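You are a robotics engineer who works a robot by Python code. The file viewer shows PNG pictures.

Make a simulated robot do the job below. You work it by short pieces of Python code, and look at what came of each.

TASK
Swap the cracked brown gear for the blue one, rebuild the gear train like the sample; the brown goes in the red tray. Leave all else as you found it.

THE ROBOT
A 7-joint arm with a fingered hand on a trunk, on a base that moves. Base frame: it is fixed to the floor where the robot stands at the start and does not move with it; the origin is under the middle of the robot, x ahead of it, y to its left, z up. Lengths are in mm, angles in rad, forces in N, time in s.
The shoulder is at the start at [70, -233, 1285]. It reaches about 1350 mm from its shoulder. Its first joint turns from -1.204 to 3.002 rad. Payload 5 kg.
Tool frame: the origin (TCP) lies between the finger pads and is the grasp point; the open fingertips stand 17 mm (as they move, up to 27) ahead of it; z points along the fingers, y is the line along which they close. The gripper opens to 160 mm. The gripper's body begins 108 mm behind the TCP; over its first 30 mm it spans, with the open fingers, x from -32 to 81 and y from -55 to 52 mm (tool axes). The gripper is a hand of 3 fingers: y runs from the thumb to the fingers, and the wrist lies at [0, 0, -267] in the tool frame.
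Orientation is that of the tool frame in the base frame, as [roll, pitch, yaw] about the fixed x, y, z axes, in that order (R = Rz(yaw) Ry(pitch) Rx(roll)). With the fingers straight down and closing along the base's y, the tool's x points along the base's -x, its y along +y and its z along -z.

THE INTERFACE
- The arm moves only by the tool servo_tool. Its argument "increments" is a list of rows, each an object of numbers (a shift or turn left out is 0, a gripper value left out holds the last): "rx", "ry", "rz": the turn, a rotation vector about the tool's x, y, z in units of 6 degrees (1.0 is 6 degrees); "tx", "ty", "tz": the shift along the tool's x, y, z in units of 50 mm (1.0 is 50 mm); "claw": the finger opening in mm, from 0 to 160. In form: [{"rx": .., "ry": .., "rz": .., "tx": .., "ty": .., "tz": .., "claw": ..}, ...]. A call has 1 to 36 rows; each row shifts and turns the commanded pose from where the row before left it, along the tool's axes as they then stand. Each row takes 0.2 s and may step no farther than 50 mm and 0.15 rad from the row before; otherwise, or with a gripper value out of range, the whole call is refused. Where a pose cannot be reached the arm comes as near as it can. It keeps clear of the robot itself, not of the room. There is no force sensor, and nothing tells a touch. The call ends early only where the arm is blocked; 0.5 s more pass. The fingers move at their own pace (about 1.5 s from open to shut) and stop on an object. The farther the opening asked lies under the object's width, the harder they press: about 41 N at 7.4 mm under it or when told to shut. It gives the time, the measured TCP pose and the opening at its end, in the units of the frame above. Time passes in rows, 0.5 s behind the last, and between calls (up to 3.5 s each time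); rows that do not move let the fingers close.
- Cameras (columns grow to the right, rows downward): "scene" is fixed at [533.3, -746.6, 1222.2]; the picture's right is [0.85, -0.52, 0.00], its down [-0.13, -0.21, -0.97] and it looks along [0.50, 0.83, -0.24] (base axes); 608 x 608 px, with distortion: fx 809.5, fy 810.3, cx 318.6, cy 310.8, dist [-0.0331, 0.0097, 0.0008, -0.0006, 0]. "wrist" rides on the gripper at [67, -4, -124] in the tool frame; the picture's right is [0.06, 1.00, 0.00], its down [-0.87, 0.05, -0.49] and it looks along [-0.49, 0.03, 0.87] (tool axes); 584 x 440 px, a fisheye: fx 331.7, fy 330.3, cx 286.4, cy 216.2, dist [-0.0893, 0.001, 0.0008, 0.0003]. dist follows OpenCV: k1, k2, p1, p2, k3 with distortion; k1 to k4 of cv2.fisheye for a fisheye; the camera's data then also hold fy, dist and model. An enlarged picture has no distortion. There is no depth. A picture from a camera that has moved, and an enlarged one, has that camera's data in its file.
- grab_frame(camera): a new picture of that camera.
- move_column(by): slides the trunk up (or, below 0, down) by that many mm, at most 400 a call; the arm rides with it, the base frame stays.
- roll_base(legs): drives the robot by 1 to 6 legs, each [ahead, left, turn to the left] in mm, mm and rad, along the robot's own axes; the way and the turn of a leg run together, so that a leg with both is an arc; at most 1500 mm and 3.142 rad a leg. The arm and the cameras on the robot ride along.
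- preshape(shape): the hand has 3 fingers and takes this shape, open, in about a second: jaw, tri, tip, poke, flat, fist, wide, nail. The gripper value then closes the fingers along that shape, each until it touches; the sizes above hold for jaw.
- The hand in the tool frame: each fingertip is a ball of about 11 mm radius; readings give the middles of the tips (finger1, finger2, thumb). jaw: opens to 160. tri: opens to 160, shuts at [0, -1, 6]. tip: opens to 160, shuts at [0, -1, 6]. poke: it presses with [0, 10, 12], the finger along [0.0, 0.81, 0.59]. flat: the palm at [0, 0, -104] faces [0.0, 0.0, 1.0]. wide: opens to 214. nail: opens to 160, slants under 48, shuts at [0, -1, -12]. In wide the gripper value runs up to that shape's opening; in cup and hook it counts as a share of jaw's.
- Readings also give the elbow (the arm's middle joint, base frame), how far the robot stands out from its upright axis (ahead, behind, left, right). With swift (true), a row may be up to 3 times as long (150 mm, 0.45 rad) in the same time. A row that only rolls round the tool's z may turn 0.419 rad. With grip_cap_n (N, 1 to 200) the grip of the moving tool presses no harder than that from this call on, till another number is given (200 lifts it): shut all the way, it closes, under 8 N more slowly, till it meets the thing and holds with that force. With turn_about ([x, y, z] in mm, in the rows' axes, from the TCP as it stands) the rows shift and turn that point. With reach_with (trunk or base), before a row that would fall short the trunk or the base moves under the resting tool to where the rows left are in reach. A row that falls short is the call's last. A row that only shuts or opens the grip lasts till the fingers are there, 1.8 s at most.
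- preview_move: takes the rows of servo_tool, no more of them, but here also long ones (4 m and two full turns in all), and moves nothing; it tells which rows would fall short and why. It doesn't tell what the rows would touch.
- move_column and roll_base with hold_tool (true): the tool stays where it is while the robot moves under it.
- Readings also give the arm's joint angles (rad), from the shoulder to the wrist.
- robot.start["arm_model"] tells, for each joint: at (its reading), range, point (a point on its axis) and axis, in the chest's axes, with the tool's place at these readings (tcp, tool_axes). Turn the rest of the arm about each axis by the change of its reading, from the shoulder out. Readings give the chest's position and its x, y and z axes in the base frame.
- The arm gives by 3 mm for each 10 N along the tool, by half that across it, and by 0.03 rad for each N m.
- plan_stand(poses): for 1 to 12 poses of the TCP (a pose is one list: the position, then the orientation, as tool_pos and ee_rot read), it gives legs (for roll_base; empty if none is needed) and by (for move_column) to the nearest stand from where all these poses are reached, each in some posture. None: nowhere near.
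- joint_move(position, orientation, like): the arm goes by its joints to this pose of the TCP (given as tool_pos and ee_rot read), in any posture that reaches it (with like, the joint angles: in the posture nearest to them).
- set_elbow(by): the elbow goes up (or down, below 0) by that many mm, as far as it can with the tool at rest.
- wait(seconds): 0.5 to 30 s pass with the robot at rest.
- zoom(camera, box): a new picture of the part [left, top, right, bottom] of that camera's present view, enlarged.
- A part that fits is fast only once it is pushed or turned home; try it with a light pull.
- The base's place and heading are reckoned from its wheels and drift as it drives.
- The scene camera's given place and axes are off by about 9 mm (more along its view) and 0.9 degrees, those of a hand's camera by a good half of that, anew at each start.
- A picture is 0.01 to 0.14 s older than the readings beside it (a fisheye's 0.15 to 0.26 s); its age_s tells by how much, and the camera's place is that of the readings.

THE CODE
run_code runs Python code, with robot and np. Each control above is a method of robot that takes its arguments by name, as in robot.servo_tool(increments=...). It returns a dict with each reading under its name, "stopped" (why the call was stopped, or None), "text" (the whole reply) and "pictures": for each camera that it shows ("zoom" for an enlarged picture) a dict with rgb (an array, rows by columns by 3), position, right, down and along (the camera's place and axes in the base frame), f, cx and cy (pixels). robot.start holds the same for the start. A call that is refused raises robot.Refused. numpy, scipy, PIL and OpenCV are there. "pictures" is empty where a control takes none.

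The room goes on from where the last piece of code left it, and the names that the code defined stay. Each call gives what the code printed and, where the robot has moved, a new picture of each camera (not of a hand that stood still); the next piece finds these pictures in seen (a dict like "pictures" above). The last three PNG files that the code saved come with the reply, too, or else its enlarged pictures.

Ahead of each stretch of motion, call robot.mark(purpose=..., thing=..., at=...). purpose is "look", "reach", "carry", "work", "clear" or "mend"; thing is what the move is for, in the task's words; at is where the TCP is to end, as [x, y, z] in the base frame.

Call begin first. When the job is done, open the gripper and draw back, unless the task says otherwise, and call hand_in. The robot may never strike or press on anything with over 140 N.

Request:
begin()

```text
The code runs in /workdir/runs/start0.
clock: 0.0
tool_pos: [492.8, 290.8, 1094.7]
ee_rot: [3.141, -0.002, 3.141]
width: 160.2
shape: jaw
fingertips: [[15.2, 89.5, 6.8], [-14.4, 90.4, 7.3], [0.1, -92.1, 4.9]]
joint angles: [1.937, -0.124, -1.532, 1.845, -1.461, 0.344, 1.995]
elbow: [586.2, -125.3, 1484.3]
trunk travel left (down, up): [-675.0, 265.0]
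robot x, y, heading: [0.7, -2.2, 0.001]
stands out: [686.0, 280.0, 394.0, 311.0]
chest position: [4.7, -0.2, 1284.2]
chest axes: [[1.0, 0.0, -0.0042], [0.0, 1.0, 0.0004], [0.0042, -0.0004, 1.0]]
at 0 s; pictures: scene, wrist
```

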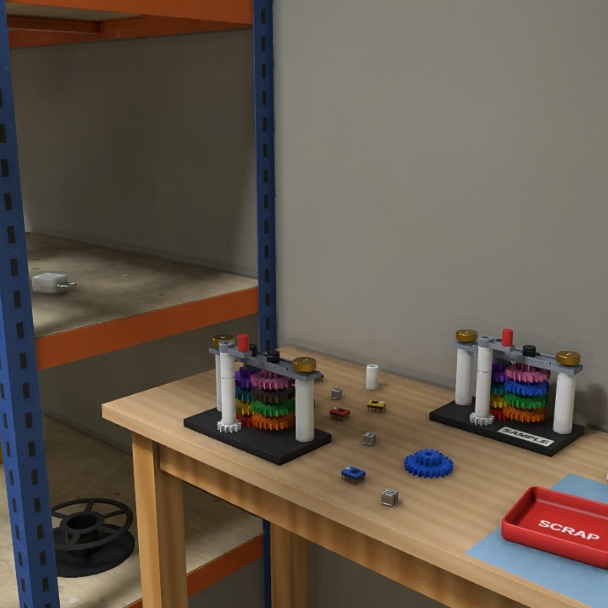

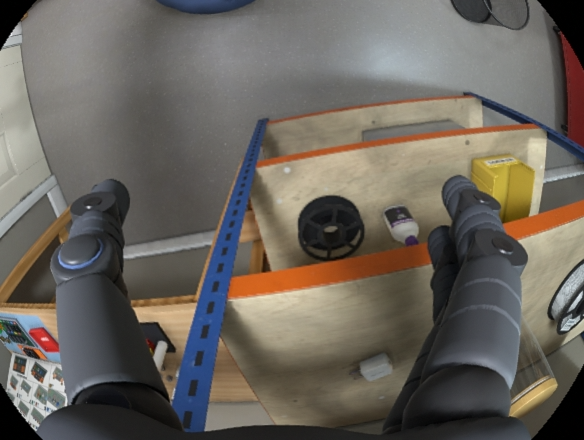

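```python
print(robot.start.keys())
for k,v in robot.start.items():
    if k not in ('pictures','text'): print(k, v)
for c,p in robot.start['pictures'].items():
    print(c,{k:v for k,v in p.items() if k!='rgb'})
from PIL import Image
def save(p,name): Image.fromarray(np.asarray(p['rgb']).astype('uint8')).save(name)
z1=robot.zoom(camera='scene',box=[175,315,345,485])['pictures']['zoom']; save(z1,'z1.png')
z2=robot.zoom(camera='scene',box=[420,305,590,475])['pictures']['zoom']; save(z2,'z2.png')
z3=robot.zoom(camera='scene',box=[300,350,480,530])['pictures']['zoom']; save(z3,'z3.png')
print({k:v for k,v in z1.items() if k!='rgb'}, z1['rgb'].shape)
```

```text
dict_keys(['stopped', 'text', 'clock', 'tool_pos', 'ee_rot', 'width', 'shape', 'fingertips', 'joint angles', 'elbow', 'trunk travel left (down, up)', 'robot x, y, heading', 'stands out', 'chest position', 'chest axes', 'pictures', 'arm_model'])
stopped None
clock 0.0
tool_pos [492.8, 290.8, 1094.7]
ee_rot [3.141, -0.002, 3.141]
width 160.2
shape jaw
fingertips [[15.2, 89.5, 6.8], [-14.4, 90.4, 7.3], [0.1, -92.1, 4.9]]
joint angles [1.937, -0.124, -1.532, 1.845, -1.461, 0.344, 1.995]
elbow [586.2, -125.3, 1484.3]
trunk travel left (down, up) [-675.0, 265.0]
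robot x, y, heading [0.7, -2.2, 0.001]
stands out [686.0, 280.0, 394.0, 311.0]
chest position [4.7, -0.2, 1284.2]
chest axes [[1.0, 0.0, -0.0042], [0.0, 1.0, 0.0004], [0.0042, -0.0004, 1.0]]
arm_model {'at': [1.93732, -0.12409, -1.53205, 1.84534, -1.46119, 0.34418, 1.99543], 'range': [[-1.15192, 2.96706], [-0.40143, 2.56563], [-2.56563, 2.56563], [0.03491, 2.51327], [-1.46608, 1.46608], [-2.00713, 2.00713], [-3.00197, 3.00197]], 'point': [[64.6, -144.7, 0.9], [64.6, -232.7, 0.9], [220.4, -211.8, 61.5], [579.1, -125.7, 202.4], [452.2, 279.5, 170.3], [481.8, 292.6, 81.8], [482.2, 292.6, 26.8]], 'axis': [[0.0, -1.0, 0.0004], [0.3623, -0.0004, -0.9321], [0.9249, 0.1239, 0.3595], [-0.3576, -0.038, 0.9331], [0.8552, 0.388, 0.3435], [-0.412, 0.9112, -0.0035], [0.0074, -0.0005, -1.0]], 'slides': [False, False, False, False, False, False, False], 'tcp': [483.8, 292.5, -184.9], 'tool_axes': [[-1.0, -0.0001, -0.0074], [-0.0001, 1.0, -0.0005], [0.0074, -0.0005, -1.0]]}
scene {'position': array([ 533.3, -746.6, 1222.2]), 'right': array([ 0.8541, -0.5202,  0.    ]), 'down': array([-0.1271, -0.2087, -0.9697]), 'along': array([ 0.5044,  0.8282, -0.2444]), 'f': 809.5, 'cx': 318.6, 'cy': 310.8, 'fy': 810.3, 'dist': array([-0.0331,  0.0097,  0.0008, -0.0006,  0.    ]), 'model': 'radial', 'age_s': 0.08}
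wrist {'position': array([ 426.8,  288.9, 1218.7]), 'right': array([-6.180e-02,  9.981e-01,  8.000e-04]), 'down': array([0.8686, 0.0535, 0.4928]), 'along': array([ 0.4918,  0.0312, -0.8701]), 'f': 331.7, 'cx': 286.4, 'cy': 216.2, 'fy': 330.3, 'dist': array([-0.0893,  0.001 ,  0.0008,  0.0003]), 'model': 'fisheye', 'age_s': 0.186}
{'position': array([ 533.3, -746.6, 1222.2]), 'right': array([ 0.8541, -0.5202,  0.    ]), 'down': array([-0.1271, -0.2087, -0.9697]), 'along': array([ 0.5044,  0.8282, -0.2444]), 'f': 2890.7, 'cx': 513.4, 'cy': -14.8, 'age_s': 0.08} (608, 608, 3)
at 0 s; pictures: z1.png, z2.png, z3.png
```

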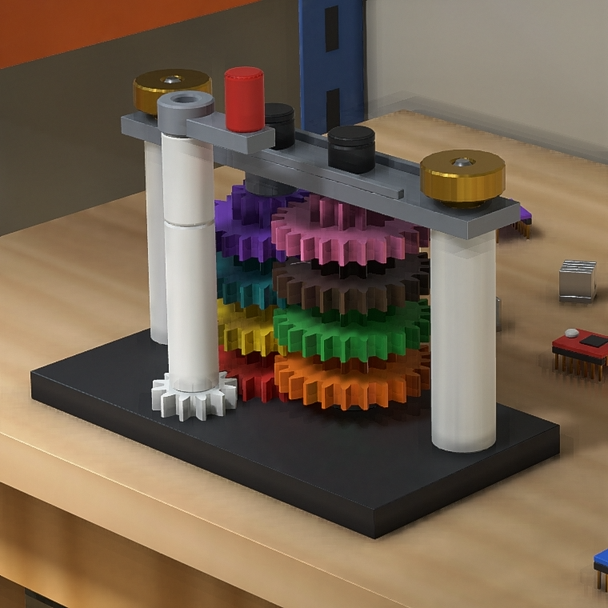

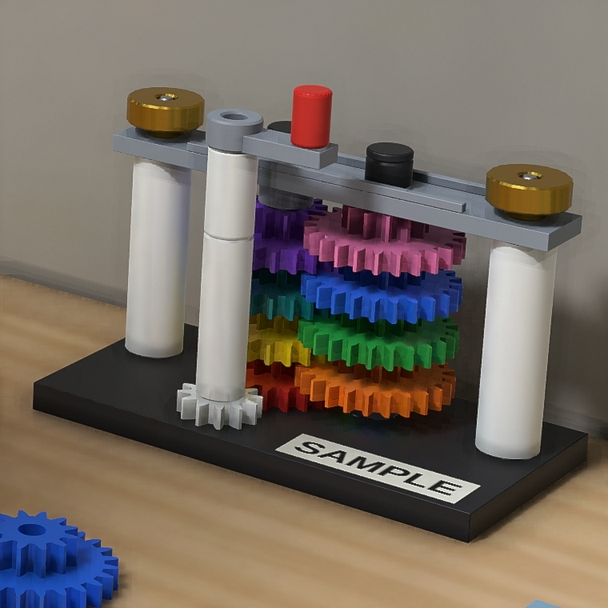

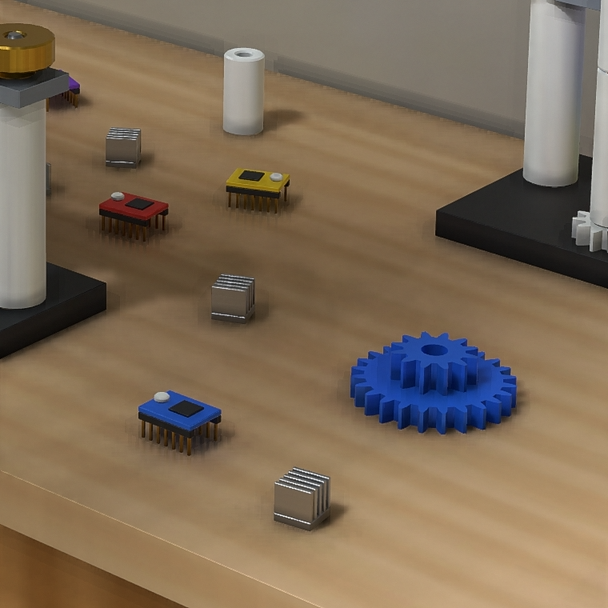

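```python
z1=robot.zoom(camera='scene',box=[200,320,290,410])['pictures']['zoom']; save(z1,'z1.png')
z2=robot.zoom(camera='scene',box=[240,335,330,425])['pictures']['zoom']; save(z2,'z2.png')
z3=robot.zoom(camera='scene',box=[205,365,305,465])['pictures']['zoom']; save(z3,'z3.png')
```

```text
at 0 s; pictures: z1.png, z2.png, z3.png
```

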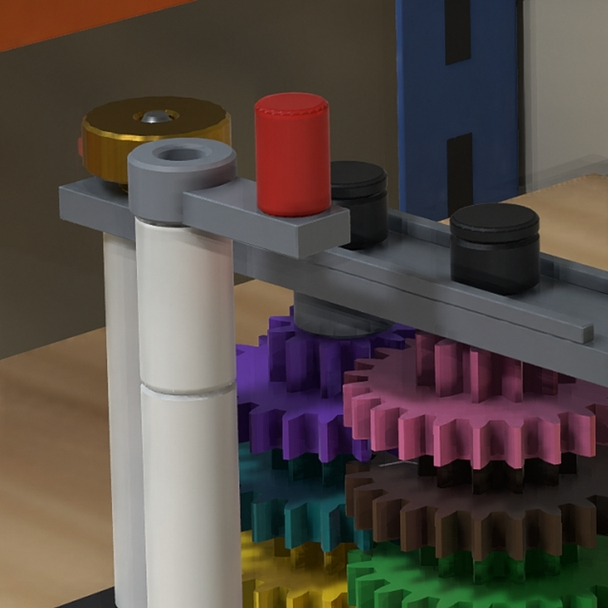

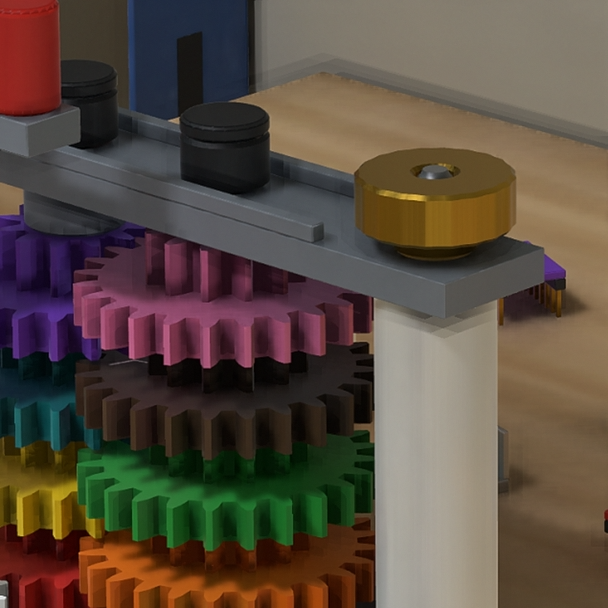

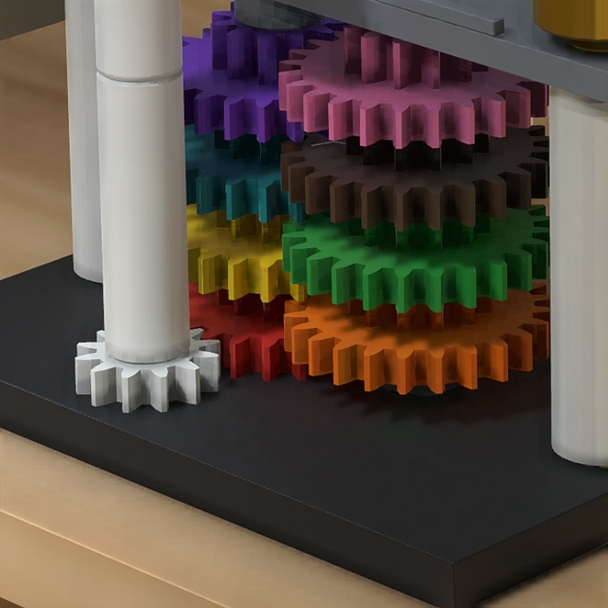

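```python
z1=robot.zoom(camera='scene',box=[447,315,537,405])['pictures']['zoom']; save(z1,'z1.png')
z2=robot.zoom(camera='scene',box=[495,330,585,420])['pictures']['zoom']; save(z2,'z2.png')
z3=robot.zoom(camera='scene',box=[460,360,560,460])['pictures']['zoom']; save(z3,'z3.png')
```

```text
at 0 s; pictures: z1.png, z2.png, z3.png
```

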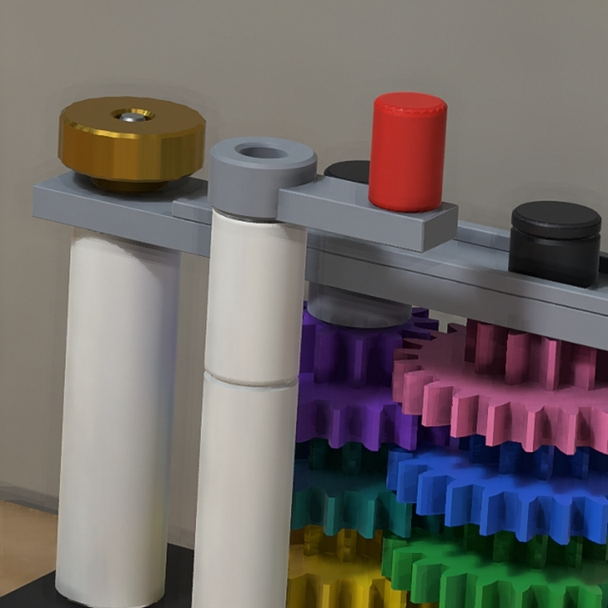

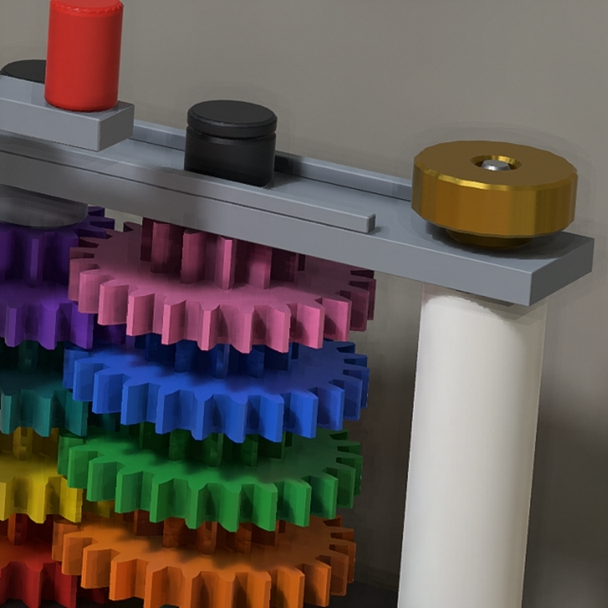

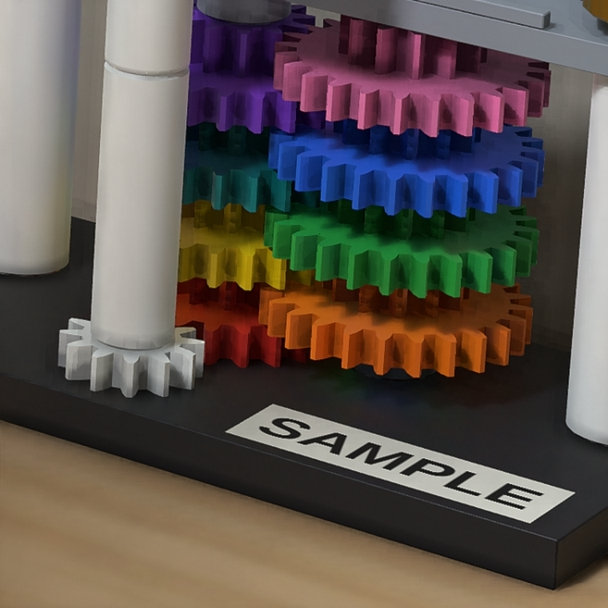

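```python
w1=robot.zoom(camera='wrist',box=[110,295,210,395])['pictures']['zoom']; save(w1,'z1.png')
w2=robot.zoom(camera='wrist',box=[0,280,160,440])['pictures']['zoom']; save(w2,'z2.png')
z3=robot.zoom(camera='scene',box=[400,400,608,608])['pictures']['zoom']; save(z3,'z3.png')
print({k:v for k,v in w1.items() if k!='rgb'}, w1['rgb'].shape)
```

```text
{'position': array([ 426.8,  288.9, 1218.7]), 'right': array([-6.180e-02,  9.981e-01,  8.000e-04]), 'down': array([0.8686, 0.0535, 0.4928]), 'along': array([ 0.4918,  0.0312, -0.8701]), 'f': 1188.3, 'cx': 868.4, 'cy': -297.5, 'age_s': 0.186} (584, 584, 3)
at 0 s; pictures: z1.png, z2.png, z3.png
```

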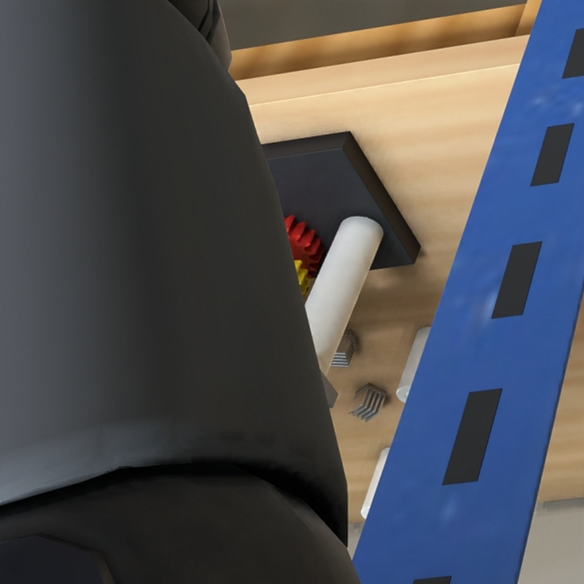

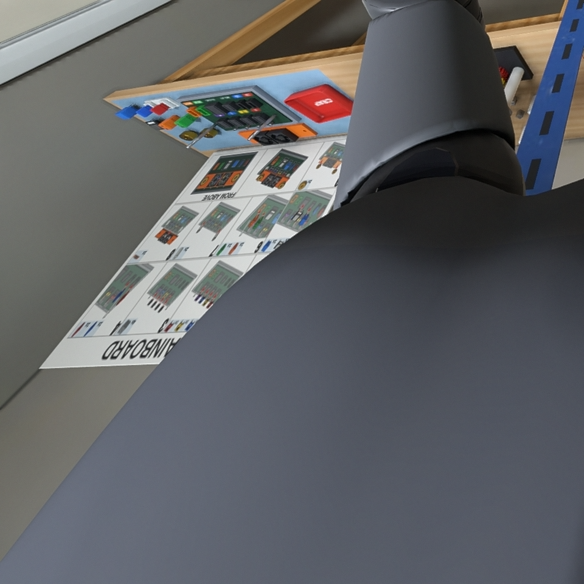

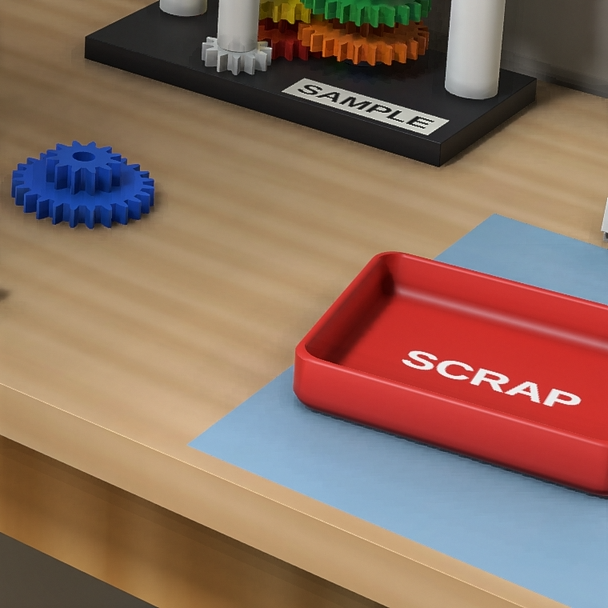

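```python
import cv2
from scipy.spatial.transform import Rotation as Rot
np.set_printoptions(precision=2,suppress=True,linewidth=160)
def ray(p,u,v):
    if 'dist' in p and p.get('dist') is not None:
        K=np.array([[p['f'],0,p['cx']],[0,p.get('fy',p['f']),p['cy']],[0,0,1.]])
        pt=np.array([[[u,v]]],float)
        if p['model']=='fisheye': x,y=cv2.fisheye.undistortPoints(pt,K,np.array(p['dist'],float))[0,0]
        else: x,y=cv2.undistortPoints(pt,K,np.array(p['dist'],float))[0,0]
    else:
        x=(u-p['cx'])/p['f']; y=(v-p['cy'])/p['f']
    d=np.array(p['along'])+x*np.array(p['right'])+y*np.array(p['down'])
    return np.array(p['position'],float), d/np.linalg.norm(d)
def onz(p,u,v,z):
    o,d=ray(p,u,v); return o+d*(z-o[2])/d[2]
def tri(*rays):
    A=np.zeros((3,3));b=np.zeros(3)
    for o,d in rays:
        M=np.eye(3)-np.outer(d,d);A+=M;b+=M@o
    X=np.linalg.solve(A,b)
    return X,[float(np.linalg.norm(np.cross(X-o,d))) for o,d in rays]
def proj(p,X):
    X=np.atleast_2d(np.array(X,float))-np.array(p['position'])
    c=np.stack([X@np.array(p['right']),X@np.array(p['down']),X@np.array(p['along'])],1)
    if 'dist' in p and p.get('dist') is not None:
        K=np.array([[p['f'],0,p['cx']],[0,p.get('fy',p['f']),p['cy']],[0,0,1.]])
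        if p['model']=='fisheye': r=cv2.fisheye.projectPoints(c[:,None,:],np.zeros(3),np.zeros(3),K,np.array(p['dist'],float))[0][:,0]
        else: r=cv2.projectPoints(c,np.zeros(3),np.zeros(3),K,np.array(p['dist'],float))[0][:,0]
    else:
        r=np.stack([c[:,0]/c[:,2]*p['f']+p['cx'],c[:,1]/c[:,2]*p['f']+p['cy']],1)
    return r
def Z(cam,box,name=None):
    p=robot.zoom(camera=cam,box=box)['pictures']['zoom']
    if name: save(p,name)
    return p
s1=Z('scene',[175,315,345,485]); s2=Z('scene',[420,305,590,475]); s3=Z('scene',[300,350,480,530]); s4=z3
print(tri(ray(s1,31,371),ray(w1,343,148)))
print(tri(ray(s1,31,399),ray(w1,350,131)))
print(tri(ray(s3,123,133),ray(w1,371,400)))
```

```text
(array([858.17,  89.93, 869.27]), [0.5605499937795185, 0.560549993779596])
(array([857.83,  89.55, 860.05]), [0.19109744606314016, 0.19109744606338147])
(array([1056.24,   72.53,  869.06]), [5.558459321533956, 5.558459321534025])
at 0 s; pictures: 014_zoom.png, 015_zoom.png, 016_zoom.png
```

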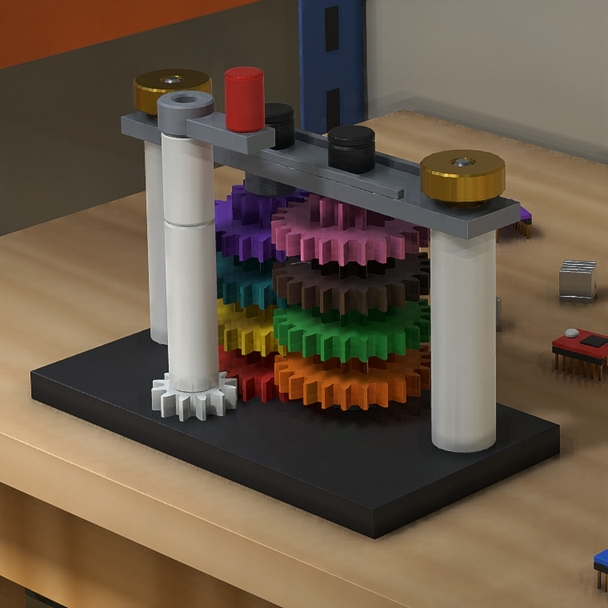

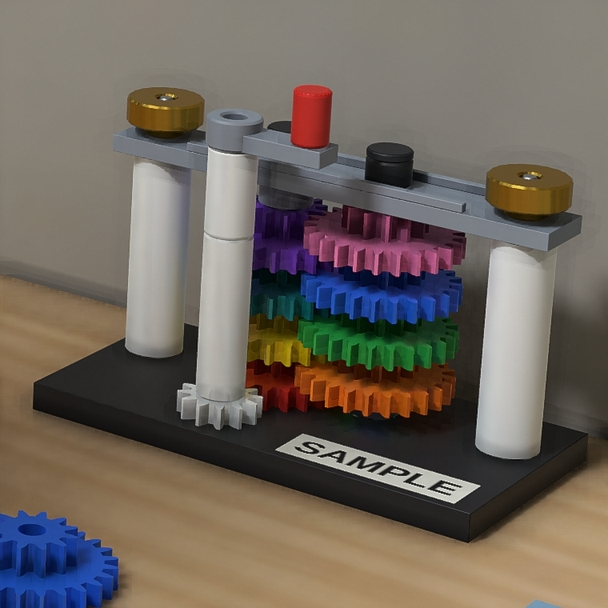

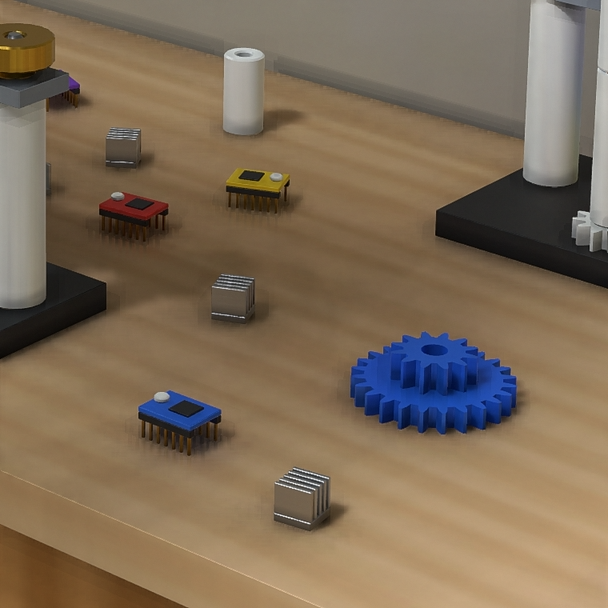

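```python
T=860
sc=robot.start['pictures']['scene']
print('base bottom FL,FR,BR',onz(s1,31,399,T),onz(s1,375,539,T),onz(s1,559,455,T))
print('base top',onz(s1,31,371,T+10),onz(s1,374,510,T+10),onz(s1,559,425,T+10))
def vert(p,u,v,xy):
    o,d=ray(p,u,v); t=((np.array(xy[:2])-o[:2])@d[:2])/(d[:2]@d[:2]); return o+t*d
pr=onz(s1,463,440,T+10); print('post R',pr)
print('nut R top',vert(s1,463,162,pr),'bridge top',vert(s1,463,205,pr))
cr=onz(s1,195,404,T+11); print('crank',cr, vert(s1,185,100,cr))
print('sample',onz(s2,33,409,T),onz(s2,469,542,T),onz(s2,587,461,T))
print('blue',onz(s3,433,398,T), onz(s3,433,350,T+17))
print('tray',onz(s4,297,400,T),onz(s4,600,492,T),onz(s4,385,255,T+22))
print('table',onz(sc,102,404,T),onz(sc,290,346,T),onz(sc,560,603,T),onz(sc,600,430,T))
for n,(u,v) in dict(spacer=(243,128),hs1=(123,160),hs2=(233,314),hs3=(302,518),blue=(180,440),red=(134,228),yel=(258,205),purple=(60,102)).items(): print(n,onz(s3,u,v,T))
print('shelf post', onz(sc,267,345,T))
```

```text
base bottom FL,FR,BR [858.13  90.   860.  ] [903.06 -61.96 860.  ] [981.29 -38.34 860.  ]
base top [858.26  89.25 870.  ] [901.99 -63.56 870.  ] [981.3  -38.27 870.  ]
post R [949.87 -32.88 870.  ]
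nut R top [950.19 -33.07 959.37] bridge top [950.14 -33.04 945.84]
crank [890.91  33.8  871.  ] [890.56  33.96 970.98]
sample [1116.81  -42.64  860.  ] [1161.17 -194.37  860.  ] [1240.59 -170.19  860.  ]
blue [1031.82 -146.75  860.  ] [1029.8  -148.37  877.  ]
tray [ 998.06 -290.23  860.  ] [1035.06 -370.93  860.  ] [1057.09 -266.48  882.  ]
table [798.51 213.15 860.  ] [1125.8   312.12  860.  ] [ 967.52 -384.4   860.  ] [1265.91 -171.33  860.  ]
spacer [1123.54   85.65  860.  ]
hs1 [1063.55   79.71  860.  ]
hs2 [1015.97  -62.15  860.  ]
hs3 [ 951.51 -188.57  860.  ]
blue [ 949.45 -130.31  860.  ]
red [1029.36   18.9   860.  ]
yel [1080.23   14.31  860.  ]
purple [1078.12  150.    860.  ]
shelf post [1097.68  335.65  860.  ]
at 0 s; pictures: none, as the robot has not moved
```

```python
wr=robot.start['pictures']['wrist']
print('white thing',tri(ray(sc,51,284),ray(wr,376,367)))
print('spool',tri(ray(sc,85,522),ray(wr,330,228)))
print('post/shelf corner',tri(ray(sc,36,340),ray(wr,228,298)))
a=Z('scene',[0,200,300,500],'z1.png'); b=Z('wrist',[140,200,380,440],'z2.png')
print(robot.plan_stand(poses=[[950,-33,955,3.141,0,3.141],[915,85,955,3.141,0,3.141],[1031,-147,870,3.141,0,3.141],[1060,-330,890,3.141,0,3.141]]))
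```

```text
white thing (array([797.85, 436.03, 973.16]), [0.06218521058195471, 0.06218521058219811])
spool (array([809.22, 410.72, 595.64]), [5.146439047902402, 5.14643904790261])
post/shelf corner (array([720.07, 235.82, 938.73]), [13.845857703833671, 13.845857703833385])
{'stopped': None, 'text': 'legs: [[150.0, 0.0, 0.0]]\nby: 0.0', 'legs': [[150.0, 0.0, 0.0]], 'by': 0.0, 'pictures': {}}
at 0 s; pictures: scene, wrist, z1.png, z2.png
```

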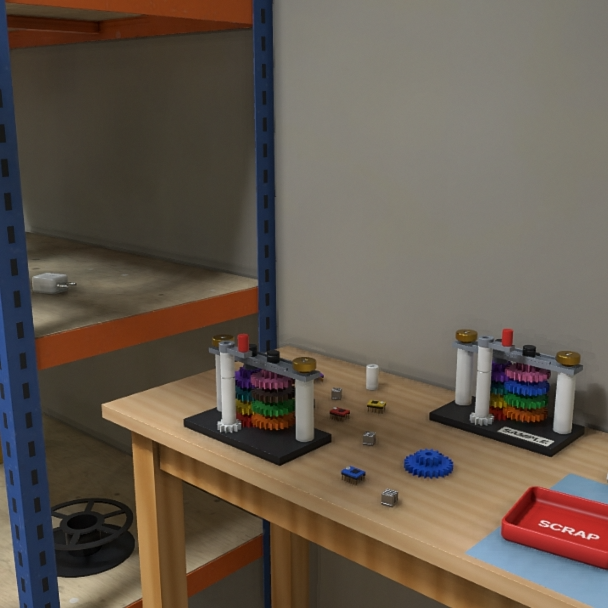

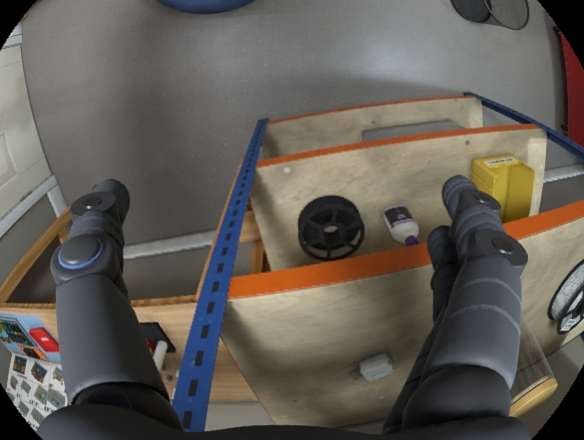

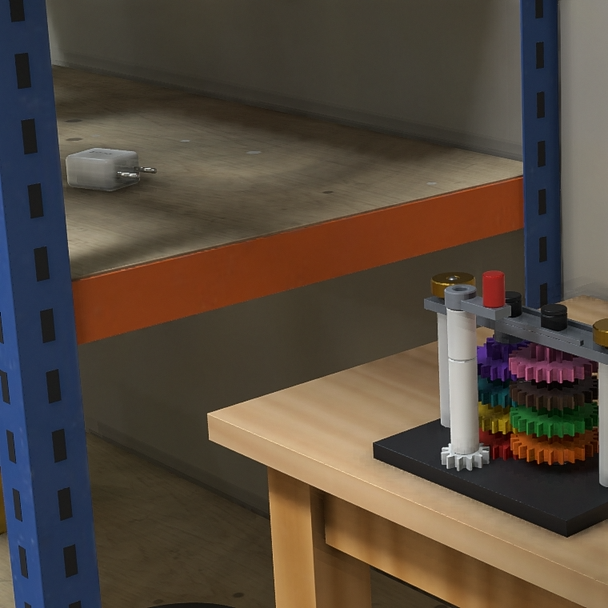

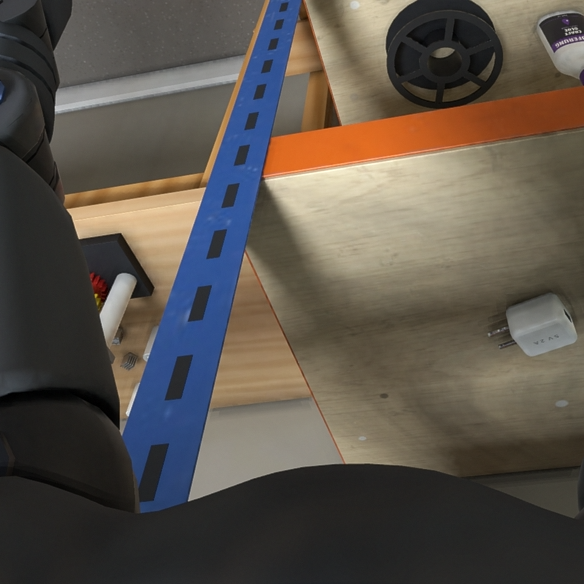

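```python
print(onz(wr,208,298,960),onz(wr,228,298,960),onz(wr,233,278,960))
AM=robot.start['arm_model']
def fk(q):
    R=np.eye(3);t=np.zeros(3);pts=[]
    for i in range(7):
        a=np.array(AM['axis'][i]);a=a/np.linalg.norm(a);p=np.array(AM['point'][i])
        pts.append(R@p+t)
        Ri=Rot.from_rotvec(a*(q[i]-AM['at'][i])).as_matrix()
        t=t+R@(p-Ri@p);R=R@Ri
    return R@np.array(AM['tcp'])+t, R@np.array(AM['tool_axes']).T, pts
from scipy.optimize import least_squares
rng=np.array(AM['range'])
def Rdown(yaw): # yaw 0: tool x = -base x
    return Rot.from_euler('z',yaw).as_matrix()@np.diag([-1.,1,-1])
def ik(P,R,chest,q0,j3=None):
    def f(q):
        p,r,_=fk(q)
        e=list((p+chest-P)/10)+list(Rot.from_matrix(R.T@r).as_rotvec()*30)
        e+= [ (q[2]-j3)*3 ] if j3 is not None else list((q-q0)*0.01)
        return e
    s=least_squares(f,np.clip(q0,rng[:,0]+1e-3,rng[:,1]-1e-3),bounds=(rng[:,0],rng[:,1]))
    return s.x, np.linalg.norm(s.fun[:6])
q0=np.array(AM['at'])
for bx in (150,250):
  for dz in (0,120,200):
    ch=np.array([4.7+bx,0,1284+dz])
    print('bx',bx,'dz',dz)
    for P in ([950,-33,955],[915,85,955],[1031,-147,870],[1060,-330,890]):
        for j3 in (-1.2,):
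            q,e=ik(np.array(P,float),Rdown(0.29),ch,q0,j3); print('  ',P,q,round(e,2),fk(q)[2][3]+ch)
```

```text
[682.7 218.  960. ] [679.91 240.87 960.  ] [649.91 247.71 960.  ]
bx 150 dz 0
   [950, -33, 955] [ 1.7   0.39 -1.72  1.6  -1.47  0.12  0.92] 0.2 [ 748.99 -410.84 1351.61]
   [915, 85, 955] [ 1.7   0.22 -1.7   1.58 -1.47  0.13  1.07] 0.17 [ 771.56 -317.96 1351.92]
   [1031, -147, 870] [ 1.55  0.47 -1.66  1.37 -1.47  0.    0.61] 0.22 [ 736.08 -455.2  1271.61]
   [1060, -330, 890] [ 1.58  0.65 -1.69  1.27 -1.47  0.04  0.33] 0.28 [ 688.88 -542.91 1288.86]
bx 150 dz 120
   [950, -33, 955] [ 1.49  0.39 -1.64  1.54 -1.47 -0.07  0.86] 0.18 [ 751.78 -409.25 1359.74]
   [915, 85, 955] [ 1.49  0.22 -1.65  1.52 -1.47 -0.07  1.01] 0.17 [ 774.07 -316.07 1359.95]
   [1031, -147, 870] [ 1.31  0.45 -1.49  1.26 -1.47 -0.21  0.5 ] 0.16 [ 726.04 -441.74 1277.38]
   [1060, -330, 890] [ 1.33  0.62 -1.45  1.16 -1.47 -0.17  0.23] 0.17 [ 685.28 -529.2  1296.77]
bx 150 dz 200
   [950, -33, 955] [ 1.34  0.37 -1.56  1.46 -1.47 -0.2   0.79] 0.17 [ 741.67 -402.56 1362.37]
   [915, 85, 955] [ 1.35  0.21 -1.6   1.44 -1.47 -0.2   0.93] 0.17 [ 763.   -311.02 1362.44]
   [1031, -147, 870] [ 1.15  0.4  -1.32  1.14 -1.47 -0.38  0.37] 0.08 [ 707.91 -420.34 1278.05]
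   [1060, -330, 890] [ 1.16  0.57 -1.25  1.04 -1.47 -0.34  0.11] 0.04 [ 675.44 -505.1  1299.23]
bx 250 dz 0
   [950, -33, 955] [ 1.71  0.45 -1.7   1.88 -1.47  0.1   1.13] 0.17 [ 836.13 -444.74 1353.3 ]
   [915, 85, 955] [ 1.7   0.26 -1.67  1.84 -1.47  0.1   1.29] 0.14 [ 867.63 -339.28 1353.65]
   [1031, -147, 870] [ 1.55  0.58 -1.66  1.69 -1.47 -0.03  0.81] 0.2 [ 808.7  -510.36 1273.01]
   [1060, -330, 890] [ 1.59  0.8  -1.68  1.61 -1.47  0.01  0.52] 0.26 [ 737.15 -609.69 1290.48]
bx 250 dz 120
   [950, -33, 955] [ 1.49  0.45 -1.66  1.82 -1.47 -0.1   1.07] 0.17 [ 839.35 -443.26 1360.68]
   [915, 85, 955] [ 1.49  0.25 -1.67  1.78 -1.47 -0.09  1.23] 0.15 [ 870.53 -337.36 1360.96]
   [1031, -147, 870] [ 1.3   0.56 -1.53  1.58 -1.47 -0.22  0.71] 0.17 [ 797.3  -501.06 1277.46]
   [1060, -330, 890] [ 1.3   0.78 -1.47  1.51 -1.47 -0.18  0.43] 0.17 [ 732.21 -599.58 1296.98]
bx 250 dz 200
   [950, -33, 955] [ 1.33  0.44 -1.61  1.74 -1.47 -0.23  1.  ] 0.17 [ 828.24 -439.45 1362.54]
   [915, 85, 955] [ 1.35  0.25 -1.64  1.71 -1.47 -0.23  1.16] 0.16 [ 858.98 -335.45 1362.74]
   [1031, -147, 870] [ 1.13  0.53 -1.4   1.48 -1.47 -0.37  0.6 ] 0.12 [ 777.03 -486.2  1277.63]
   [1060, -330, 890] [ 1.11  0.73 -1.3   1.41 -1.47 -0.32  0.33] 0.07 [ 719.91 -581.48 1298.89]
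at 0 s; pictures: none, as the robot has not moved
```

```python
def ik2(P,R,chest,q0,j5):
    def f(q):
        p,r,_=fk(q)
        return list((p+chest-P)/10)+list(Rot.from_matrix(R.T@r).as_rotvec()*30)+[(q[4]-j5)*3]
    s=least_squares(f,np.clip(q0,rng[:,0]+1e-3,rng[:,1]-1e-3),bounds=(rng[:,0],rng[:,1]))
    return s.x, np.linalg.norm(s.fun[:6])
for bx in (180,):
  for dz in (0,120,200):
    ch=np.array([4.7+bx,0,1284+dz])
    print('bx',bx,'dz',dz)
    for P in ([950,-33,955],[915,85,955],[1031,-147,870],[1060,-330,890]):
        for j5 in (-1.3,-1.1):
            q,e=ik2(np.array(P,float),Rdown(0.29),ch,q0,j5); print('  ',P,q,round(e,2),fk(q)[2][3]+ch)
```

```text
bx 180 dz 0
   [950, -33, 955] [ 1.84  0.38 -1.91  1.71 -1.3   0.22  1.03] 0.0 [ 767.73 -407.9  1416.38]
   [950, -33, 955] [ 1.98  0.32 -2.12  1.73 -1.1   0.32  1.09] 0.0 [ 755.22 -380.32 1482.42]
   [915, 85, 955] [ 1.82  0.21 -1.87  1.68 -1.3   0.22  1.18] 0.0 [ 790.71 -313.13 1415.91]
   [915, 85, 955] [ 1.96  0.16 -2.06  1.71 -1.1   0.32  1.24] 0.0 [ 773.81 -288.1  1481.32]
   [1031, -147, 870] [ 1.69  0.48 -1.91  1.5  -1.3   0.13  0.73] 0.0 [ 761.11 -460.79 1337.63]
   [1031, -147, 870] [ 1.83  0.42 -2.16  1.53 -1.1   0.26  0.81] 0.0 [ 761.22 -434.06 1403.85]
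   [1060, -330, 890] [ 1.75  0.66 -1.98  1.41 -1.3   0.19  0.45] 0.0 [ 708.08 -551.35 1353.76]
   [1060, -330, 890] [ 1.89  0.6  -2.26  1.45 -1.1   0.33  0.55] 0.0 [ 711.95 -525.01 1416.29]
bx 180 dz 120
   [950, -33, 955] [ 1.63  0.38 -1.86  1.65 -1.3   0.04  0.97] 0.0 [ 783.28 -409.01 1427.84]
   [950, -33, 955] [ 1.78  0.33 -2.09  1.68 -1.1   0.15  1.05] 0.0 [ 783.67 -381.91 1499.44]
   [915, 85, 955] [ 1.63  0.21 -1.85  1.62 -1.3   0.04  1.13] 0.0 [ 806.06 -311.78 1427.54]
   [915, 85, 955] [ 1.77  0.15 -2.06  1.65 -1.1   0.16  1.2 ] 0.0 [ 801.76 -285.17 1498.63]
   [1031, -147, 870] [ 1.47  0.47 -1.78  1.4  -1.3  -0.04  0.64] 0.0 [ 762.32 -456.45 1345.8 ]
   [1031, -147, 870] [ 1.62  0.42 -2.08  1.44 -1.1   0.11  0.74] 0.0 [ 774.8  -433.83 1417.13]
   [1060, -330, 890] [ 1.5   0.66 -1.79  1.32 -1.3   0.01  0.37] 0.0 [ 712.72 -549.41 1363.91]
   [1060, -330, 890] [ 1.66  0.61 -2.12  1.36 -1.1   0.18  0.48] 0.0 [ 726.84 -529.3  1432.08]
bx 180 dz 200
   [950, -33, 955] [ 1.48  0.38 -1.81  1.58 -1.3  -0.08  0.91] 0.0 [ 782.01 -406.29 1431.72]
   [950, -33, 955] [ 1.64  0.32 -2.06  1.61 -1.1   0.05  0.99] 0.0 [ 791.96 -380.41 1506.08]
   [915, 85, 955] [ 1.49  0.2  -1.82  1.55 -1.3  -0.07  1.06] 0.0 [ 804.32 -309.17 1431.57]
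   [915, 85, 955] [ 1.63  0.15 -2.05  1.59 -1.1   0.06  1.15] 0.0 [ 809.54 -282.24 1505.52]
   [1031, -147, 870] [ 1.31  0.45 -1.67  1.29 -1.3  -0.16  0.54] 0.0 [ 751.86 -445.69 1347.75]
   [1031, -147, 870] [ 1.48  0.41 -2.    1.34 -1.1   0.02  0.66] 0.0 [ 773.58 -427.54 1422.32]
   [1060, -330, 890] [ 1.32  0.64 -1.64  1.22 -1.3  -0.11  0.28] 0.0 [ 707.51 -537.58 1367.27]
   [1060, -330, 890] [ 1.5   0.6  -2.01  1.26 -1.1   0.09  0.4 ] 0.0 [ 729.01 -523.39 1438.83]
at 0 s; pictures: none, as the robot has not moved
```

```python
S={'r':robot.start}
LOG=[]
def pose(r=None):
    r=r or S['r']; return np.array(r['tool_pos'],float), Rot.from_euler('xyz',r['ee_rot']).as_matrix()
def yaw_of(R): return np.arctan2(-R[1,0],-R[0,0])
def show(r):
    S['r']=r; LOG.append({k:v for k,v in r.items() if k!='pictures'})
    P,R=pose(r)
    print('t',r.get('clock'),'stop',r.get('stopped'),'P',P,'yaw %.3f'%yaw_of(R),'z-axis',np.round(R[:,2]*1000)/10,'w',r.get('width'),'tips',r.get('fingertips'),'q',r.get('joint angles'))
    return r
def rows_from(P0,R0,poses,claws=None):
    rows=[];P,R=P0,R0
    for i,(Pn,Rn) in enumerate(poses):
        t=R.T@(Pn-P)/50; rv=Rot.from_matrix(R.T@Rn).as_rotvec()/np.radians(6)
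        row=dict(tx=float(t[0]),ty=float(t[1]),tz=float(t[2]),rx=float(rv[0]),ry=float(rv[1]),rz=float(rv[2]))
        if claws is not None and claws[i] is not None: row['claw']=float(claws[i])
        rows.append(row);P,R=Pn,Rn
    return rows
def bez(ctrl,s):
    c=[np.array(x,float) for x in ctrl]
    while len(c)>1: c=[a*(1-s)+b*s for a,b in zip(c[:-1],c[1:])]
    return c[0]
def ease(n):
    v=np.minimum(np.minimum(np.arange(1,n+1),np.arange(n,0,-1))/3.,1.0); return np.cumsum(v)/v.sum()
def path(P0,R0,ctrl,R1,step=40,rstep=0.13,n=None):
    ctrl=[P0]+[np.array(c,float) for c in ctrl]
    ss=np.linspace(0,1,400);pts=np.array([bez(ctrl,s) for s in ss]);L=np.r_[0,np.cumsum(np.linalg.norm(np.diff(pts,axis=0),axis=1))]
    rv=Rot.from_matrix(R0.T@R1).as_rotvec()
    if n is None:
        n=1
        while True:
            m=np.diff(np.r_[0,ease(n)]).max()
            if m*L[-1]<=step and m*np.linalg.norm(rv)<=rstep: break
            n+=1
    out=[]
    for e in ease(n):
        s=np.interp(e*L[-1],L,ss) if L[-1]>1e-6 else e
        out.append((bez(ctrl,s),R0@Rot.from_rotvec(rv*e).as_matrix()))
    return out
P0,R0=pose()
ps=path(P0,R0,[[500,20,1090],[750,-15,1075]],Rdown(0.29))
rows=rows_from(P0,R0,ps,list(np.linspace(160,110,len(ps))))
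print(len(rows)); print(robot.preview_move(increments=rows)['text'])
print(min(np.linalg.norm(p[:2]-np.array([660,215])) for p,_ in ps))
```

```text
14
every row is in reach
fingertips at the last pose, as now bent (base frame): [[709.0, 68.0, 1070.0], [738.0, 77.0, 1070.0], [776.0, -102.0, 1072.0]]
155.48451085524815
at 0 s; pictures: scene, wrist
```

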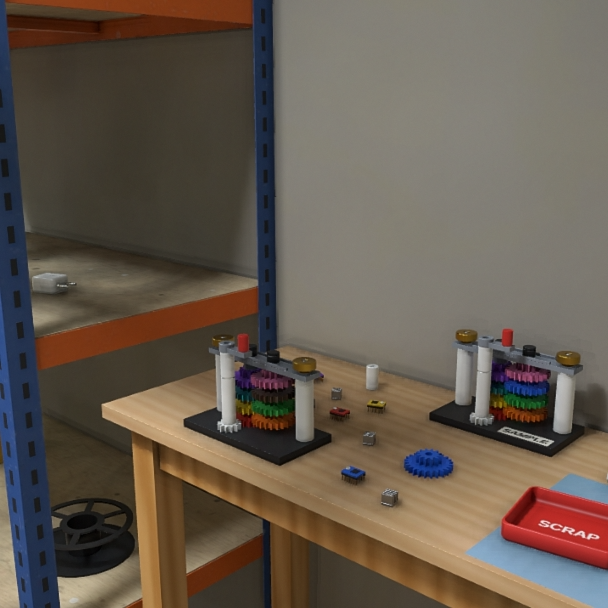

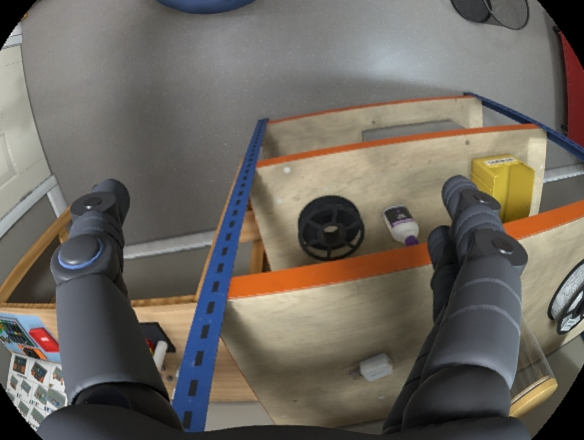

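```python
robot.mark(purpose='reach',thing='right brass nut of the gear train',at=[950,-33,958])
ps=path(P0,R0,[[480,-20,1090],[700,-45,1085]],Rdown(0.29))
rows=rows_from(P0,R0,ps,list(np.linspace(160,120,len(ps))))
r=show(robot.servo_tool(increments=rows))
print(r['pictures'].keys())
if not r['stopped']:
    r=show(robot.roll_base(legs=[[180,0,0]]))
    print(r['text'])
```

```text
t 4.0 stop None P [ 700.7  -44.4 1086.6] yaw 0.289 z-axis [   0.4   -0.3 -100. ] w 117.9 tips [[14.9, 69.9, 5.8], [-14.8, 70.6, 5.7], [0.5, -72.1, 5.4]] q [2.14, 0.408, -1.986, 1.922, -1.232, 0.419, 1.189]
dict_keys([])
t 6.2 stop None P [ 879.2  -41.3 1086.3] yaw 0.289 z-axis [   0.3   -0.3 -100. ] w 117.9 tips [[14.9, 69.9, 5.8], [-14.8, 70.6, 5.7], [0.5, -72.1, 5.4]] q [2.138, 0.408, -1.986, 1.92, -1.232, 0.419, 1.187]
clock: 6.2
tool_pos: [879.2, -41.3, 1086.3]
ee_rot: [-3.138, 0.002, -2.853]
width: 117.9
shape: jaw
fingertips: [[14.9, 69.9, 5.8], [-14.8, 70.6, 5.7], [0.5, -72.1, 5.4]]
joint angles: [2.138, 0.408, -1.986, 1.92, -1.232, 0.419, 1.187]
elbow: [704.5, -422.9, 1557.9]
trunk travel left (down, up): [-675.0, 265.0]
robot x, y, heading: [179.6, 0.6, 0.002]
stands out: [754.0, 280.0, 280.0, 517.0]
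chest position: [186.4, -3.3, 1284.0]
chest axes: [[1.0, 0.0002, -0.0051], [-0.0001, 1.0, 0.0028], [0.0051, -0.0028, 1.0]]
at 6 s; pictures: scene, wrist
```

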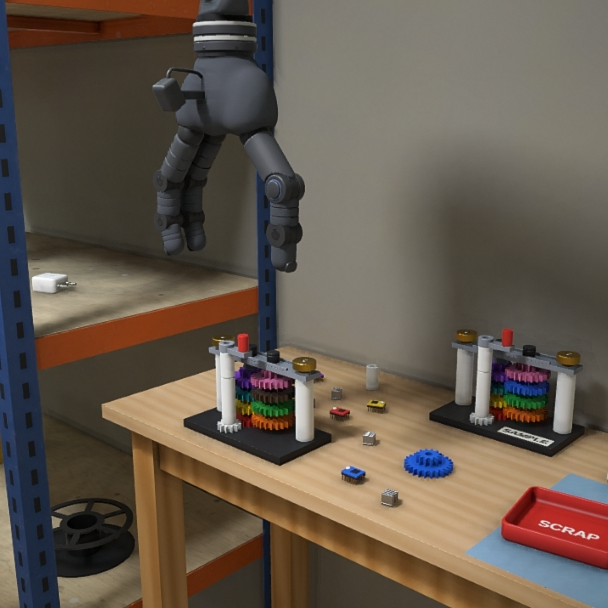

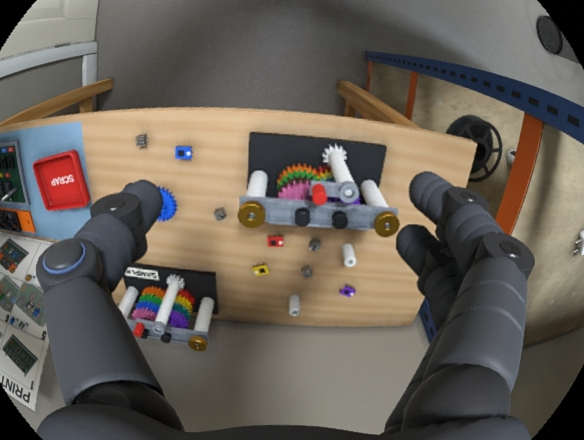

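```python
V={}
def keep(name,p): V[name]=dict(p=p,pose=pose()); return p
def ZW(name,box,f=None): return keep(name,Z('wrist',box,f))
keep('A',seen['wrist'])
a1=ZW('A1',[232,110,408,286],'z1.png'); a2=ZW('A2',[232,165,332,265],'z2.png'); a3=ZW('A3',[305,160,405,260],'z3.png')
print({k:v for k,v in a1.items() if k!='rgb'})
```

```text
{'position': array([ 815.3,  -64.2, 1209. ]), 'right': array([-0.34,  0.94, -0.  ]), 'down': array([0.82, 0.3 , 0.49]), 'along': array([ 0.46,  0.17, -0.87]), 'f': 992.5, 'cx': 174.9, 'cy': 356.3, 'age_s': 0.203}
at 6 s; pictures: z1.png, z2.png, z3.png
```

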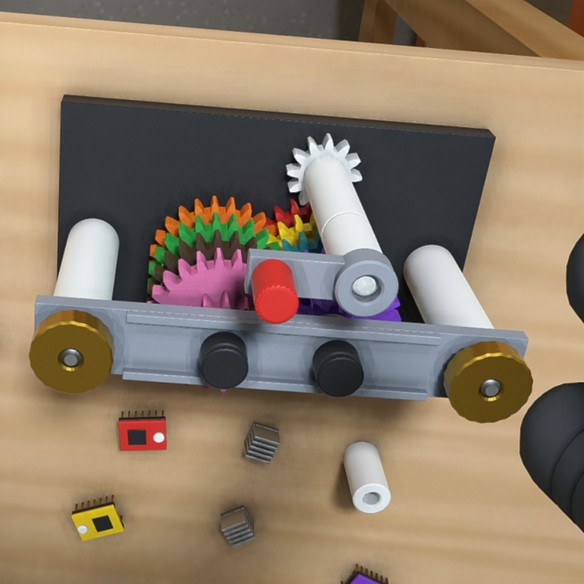

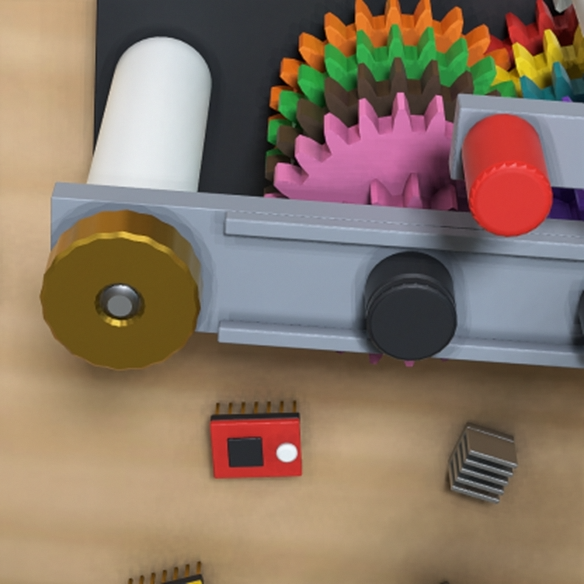

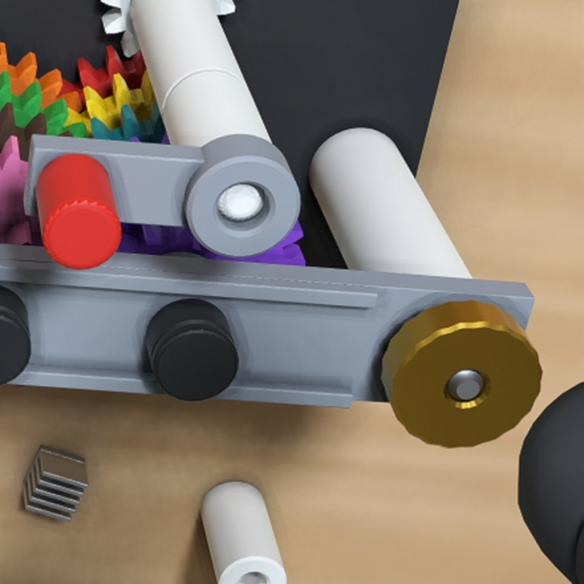

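```python
a4=ZW('A4',[110,255,220,365],'z1.png'); f1=Z('scene',[140,120,320,300],'z2.png'); a5=ZW('A5',[20,100,260,340],'z3.png')
```

```text
at 6 s; pictures: z1.png, z2.png, z3.png
```

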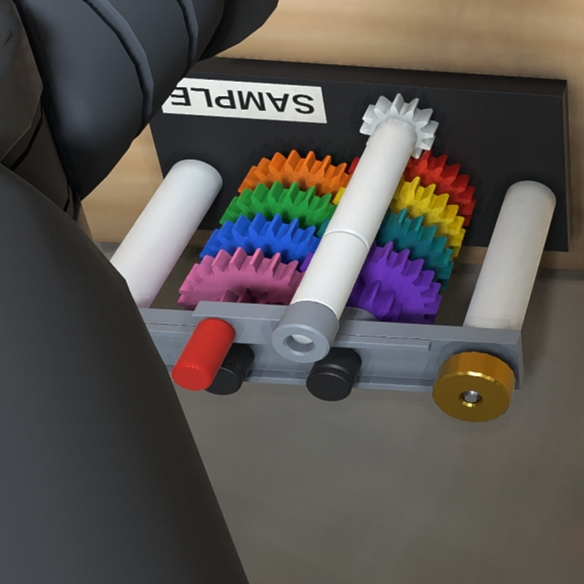

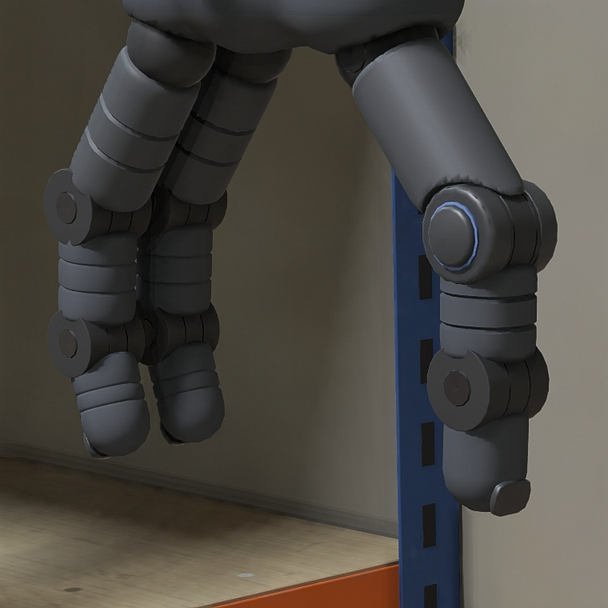

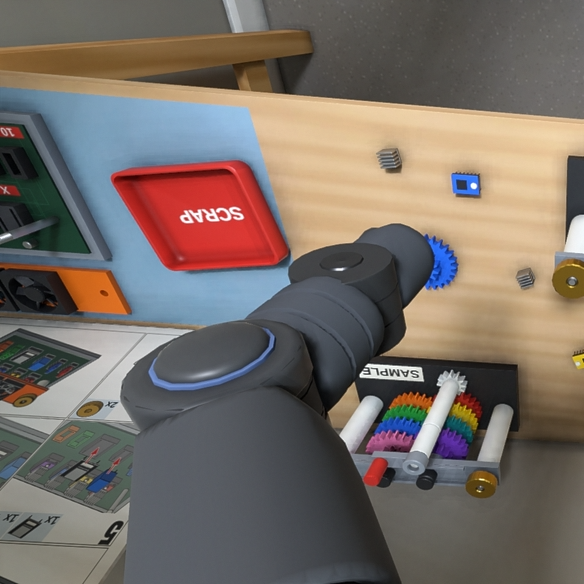

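```python
sA=Z('scene',[200,320,290,410]); sB=Z('scene',[240,335,330,425]); sC=Z('scene',[205,365,305,465])
pairs={
 'studR':((sB,432,171),(a2,119,304)),
 'studL':((sA,153,117),(a3,467,385)),
 'capB':((sB,225,115),(a2,411,319)),
 'capA':((sA,343,175),(a3,195,362)),
 'knob':((sA,291,104),(a3,81,235)),
 'crank':((sA,182,154),(a3,242,204)),
 'brFRtop':((sB,446,286),(a2,52,198)),
 'brFLtop':((sA,59,187),(a3,533,297)),
 'baseFRtop':((s1,374,510),(a1,62,100)),
 'baseFLtop':((s1,31,371),(a1,495,137)),
}
for k,(m,n) in pairs.items():
    X,e=tri(ray(*m),ray(*n)); print(k,X,np.round(e,1))
```

```text
studR [949.51 -43.11 965.16] [5.7 5.7]
studL [913.3   72.61 966.99] [9.2 9.2]
capB [936.2   -1.51 965.41] [6.5 6.5]
capA [926.24  30.41 965.71] [7.6 7.6]
knob [901.76  -1.46 989.19] [7.7 7.7]
crank [894.53  22.39 975.71] [8.3 8.3]
brFRtop [943.72 -56.92 951.04] [5.5 5.5]
brFLtop [900.51  82.51 953.48] [9.7 9.7]
baseFRtop [906.89 -67.47 872.59] [6.5 6.5]
baseFLtop [864.53  77.82 873.47] [10. 10.]
at 6 s; pictures: 032_zoom.png, 033_zoom.png, 034_zoom.png
```

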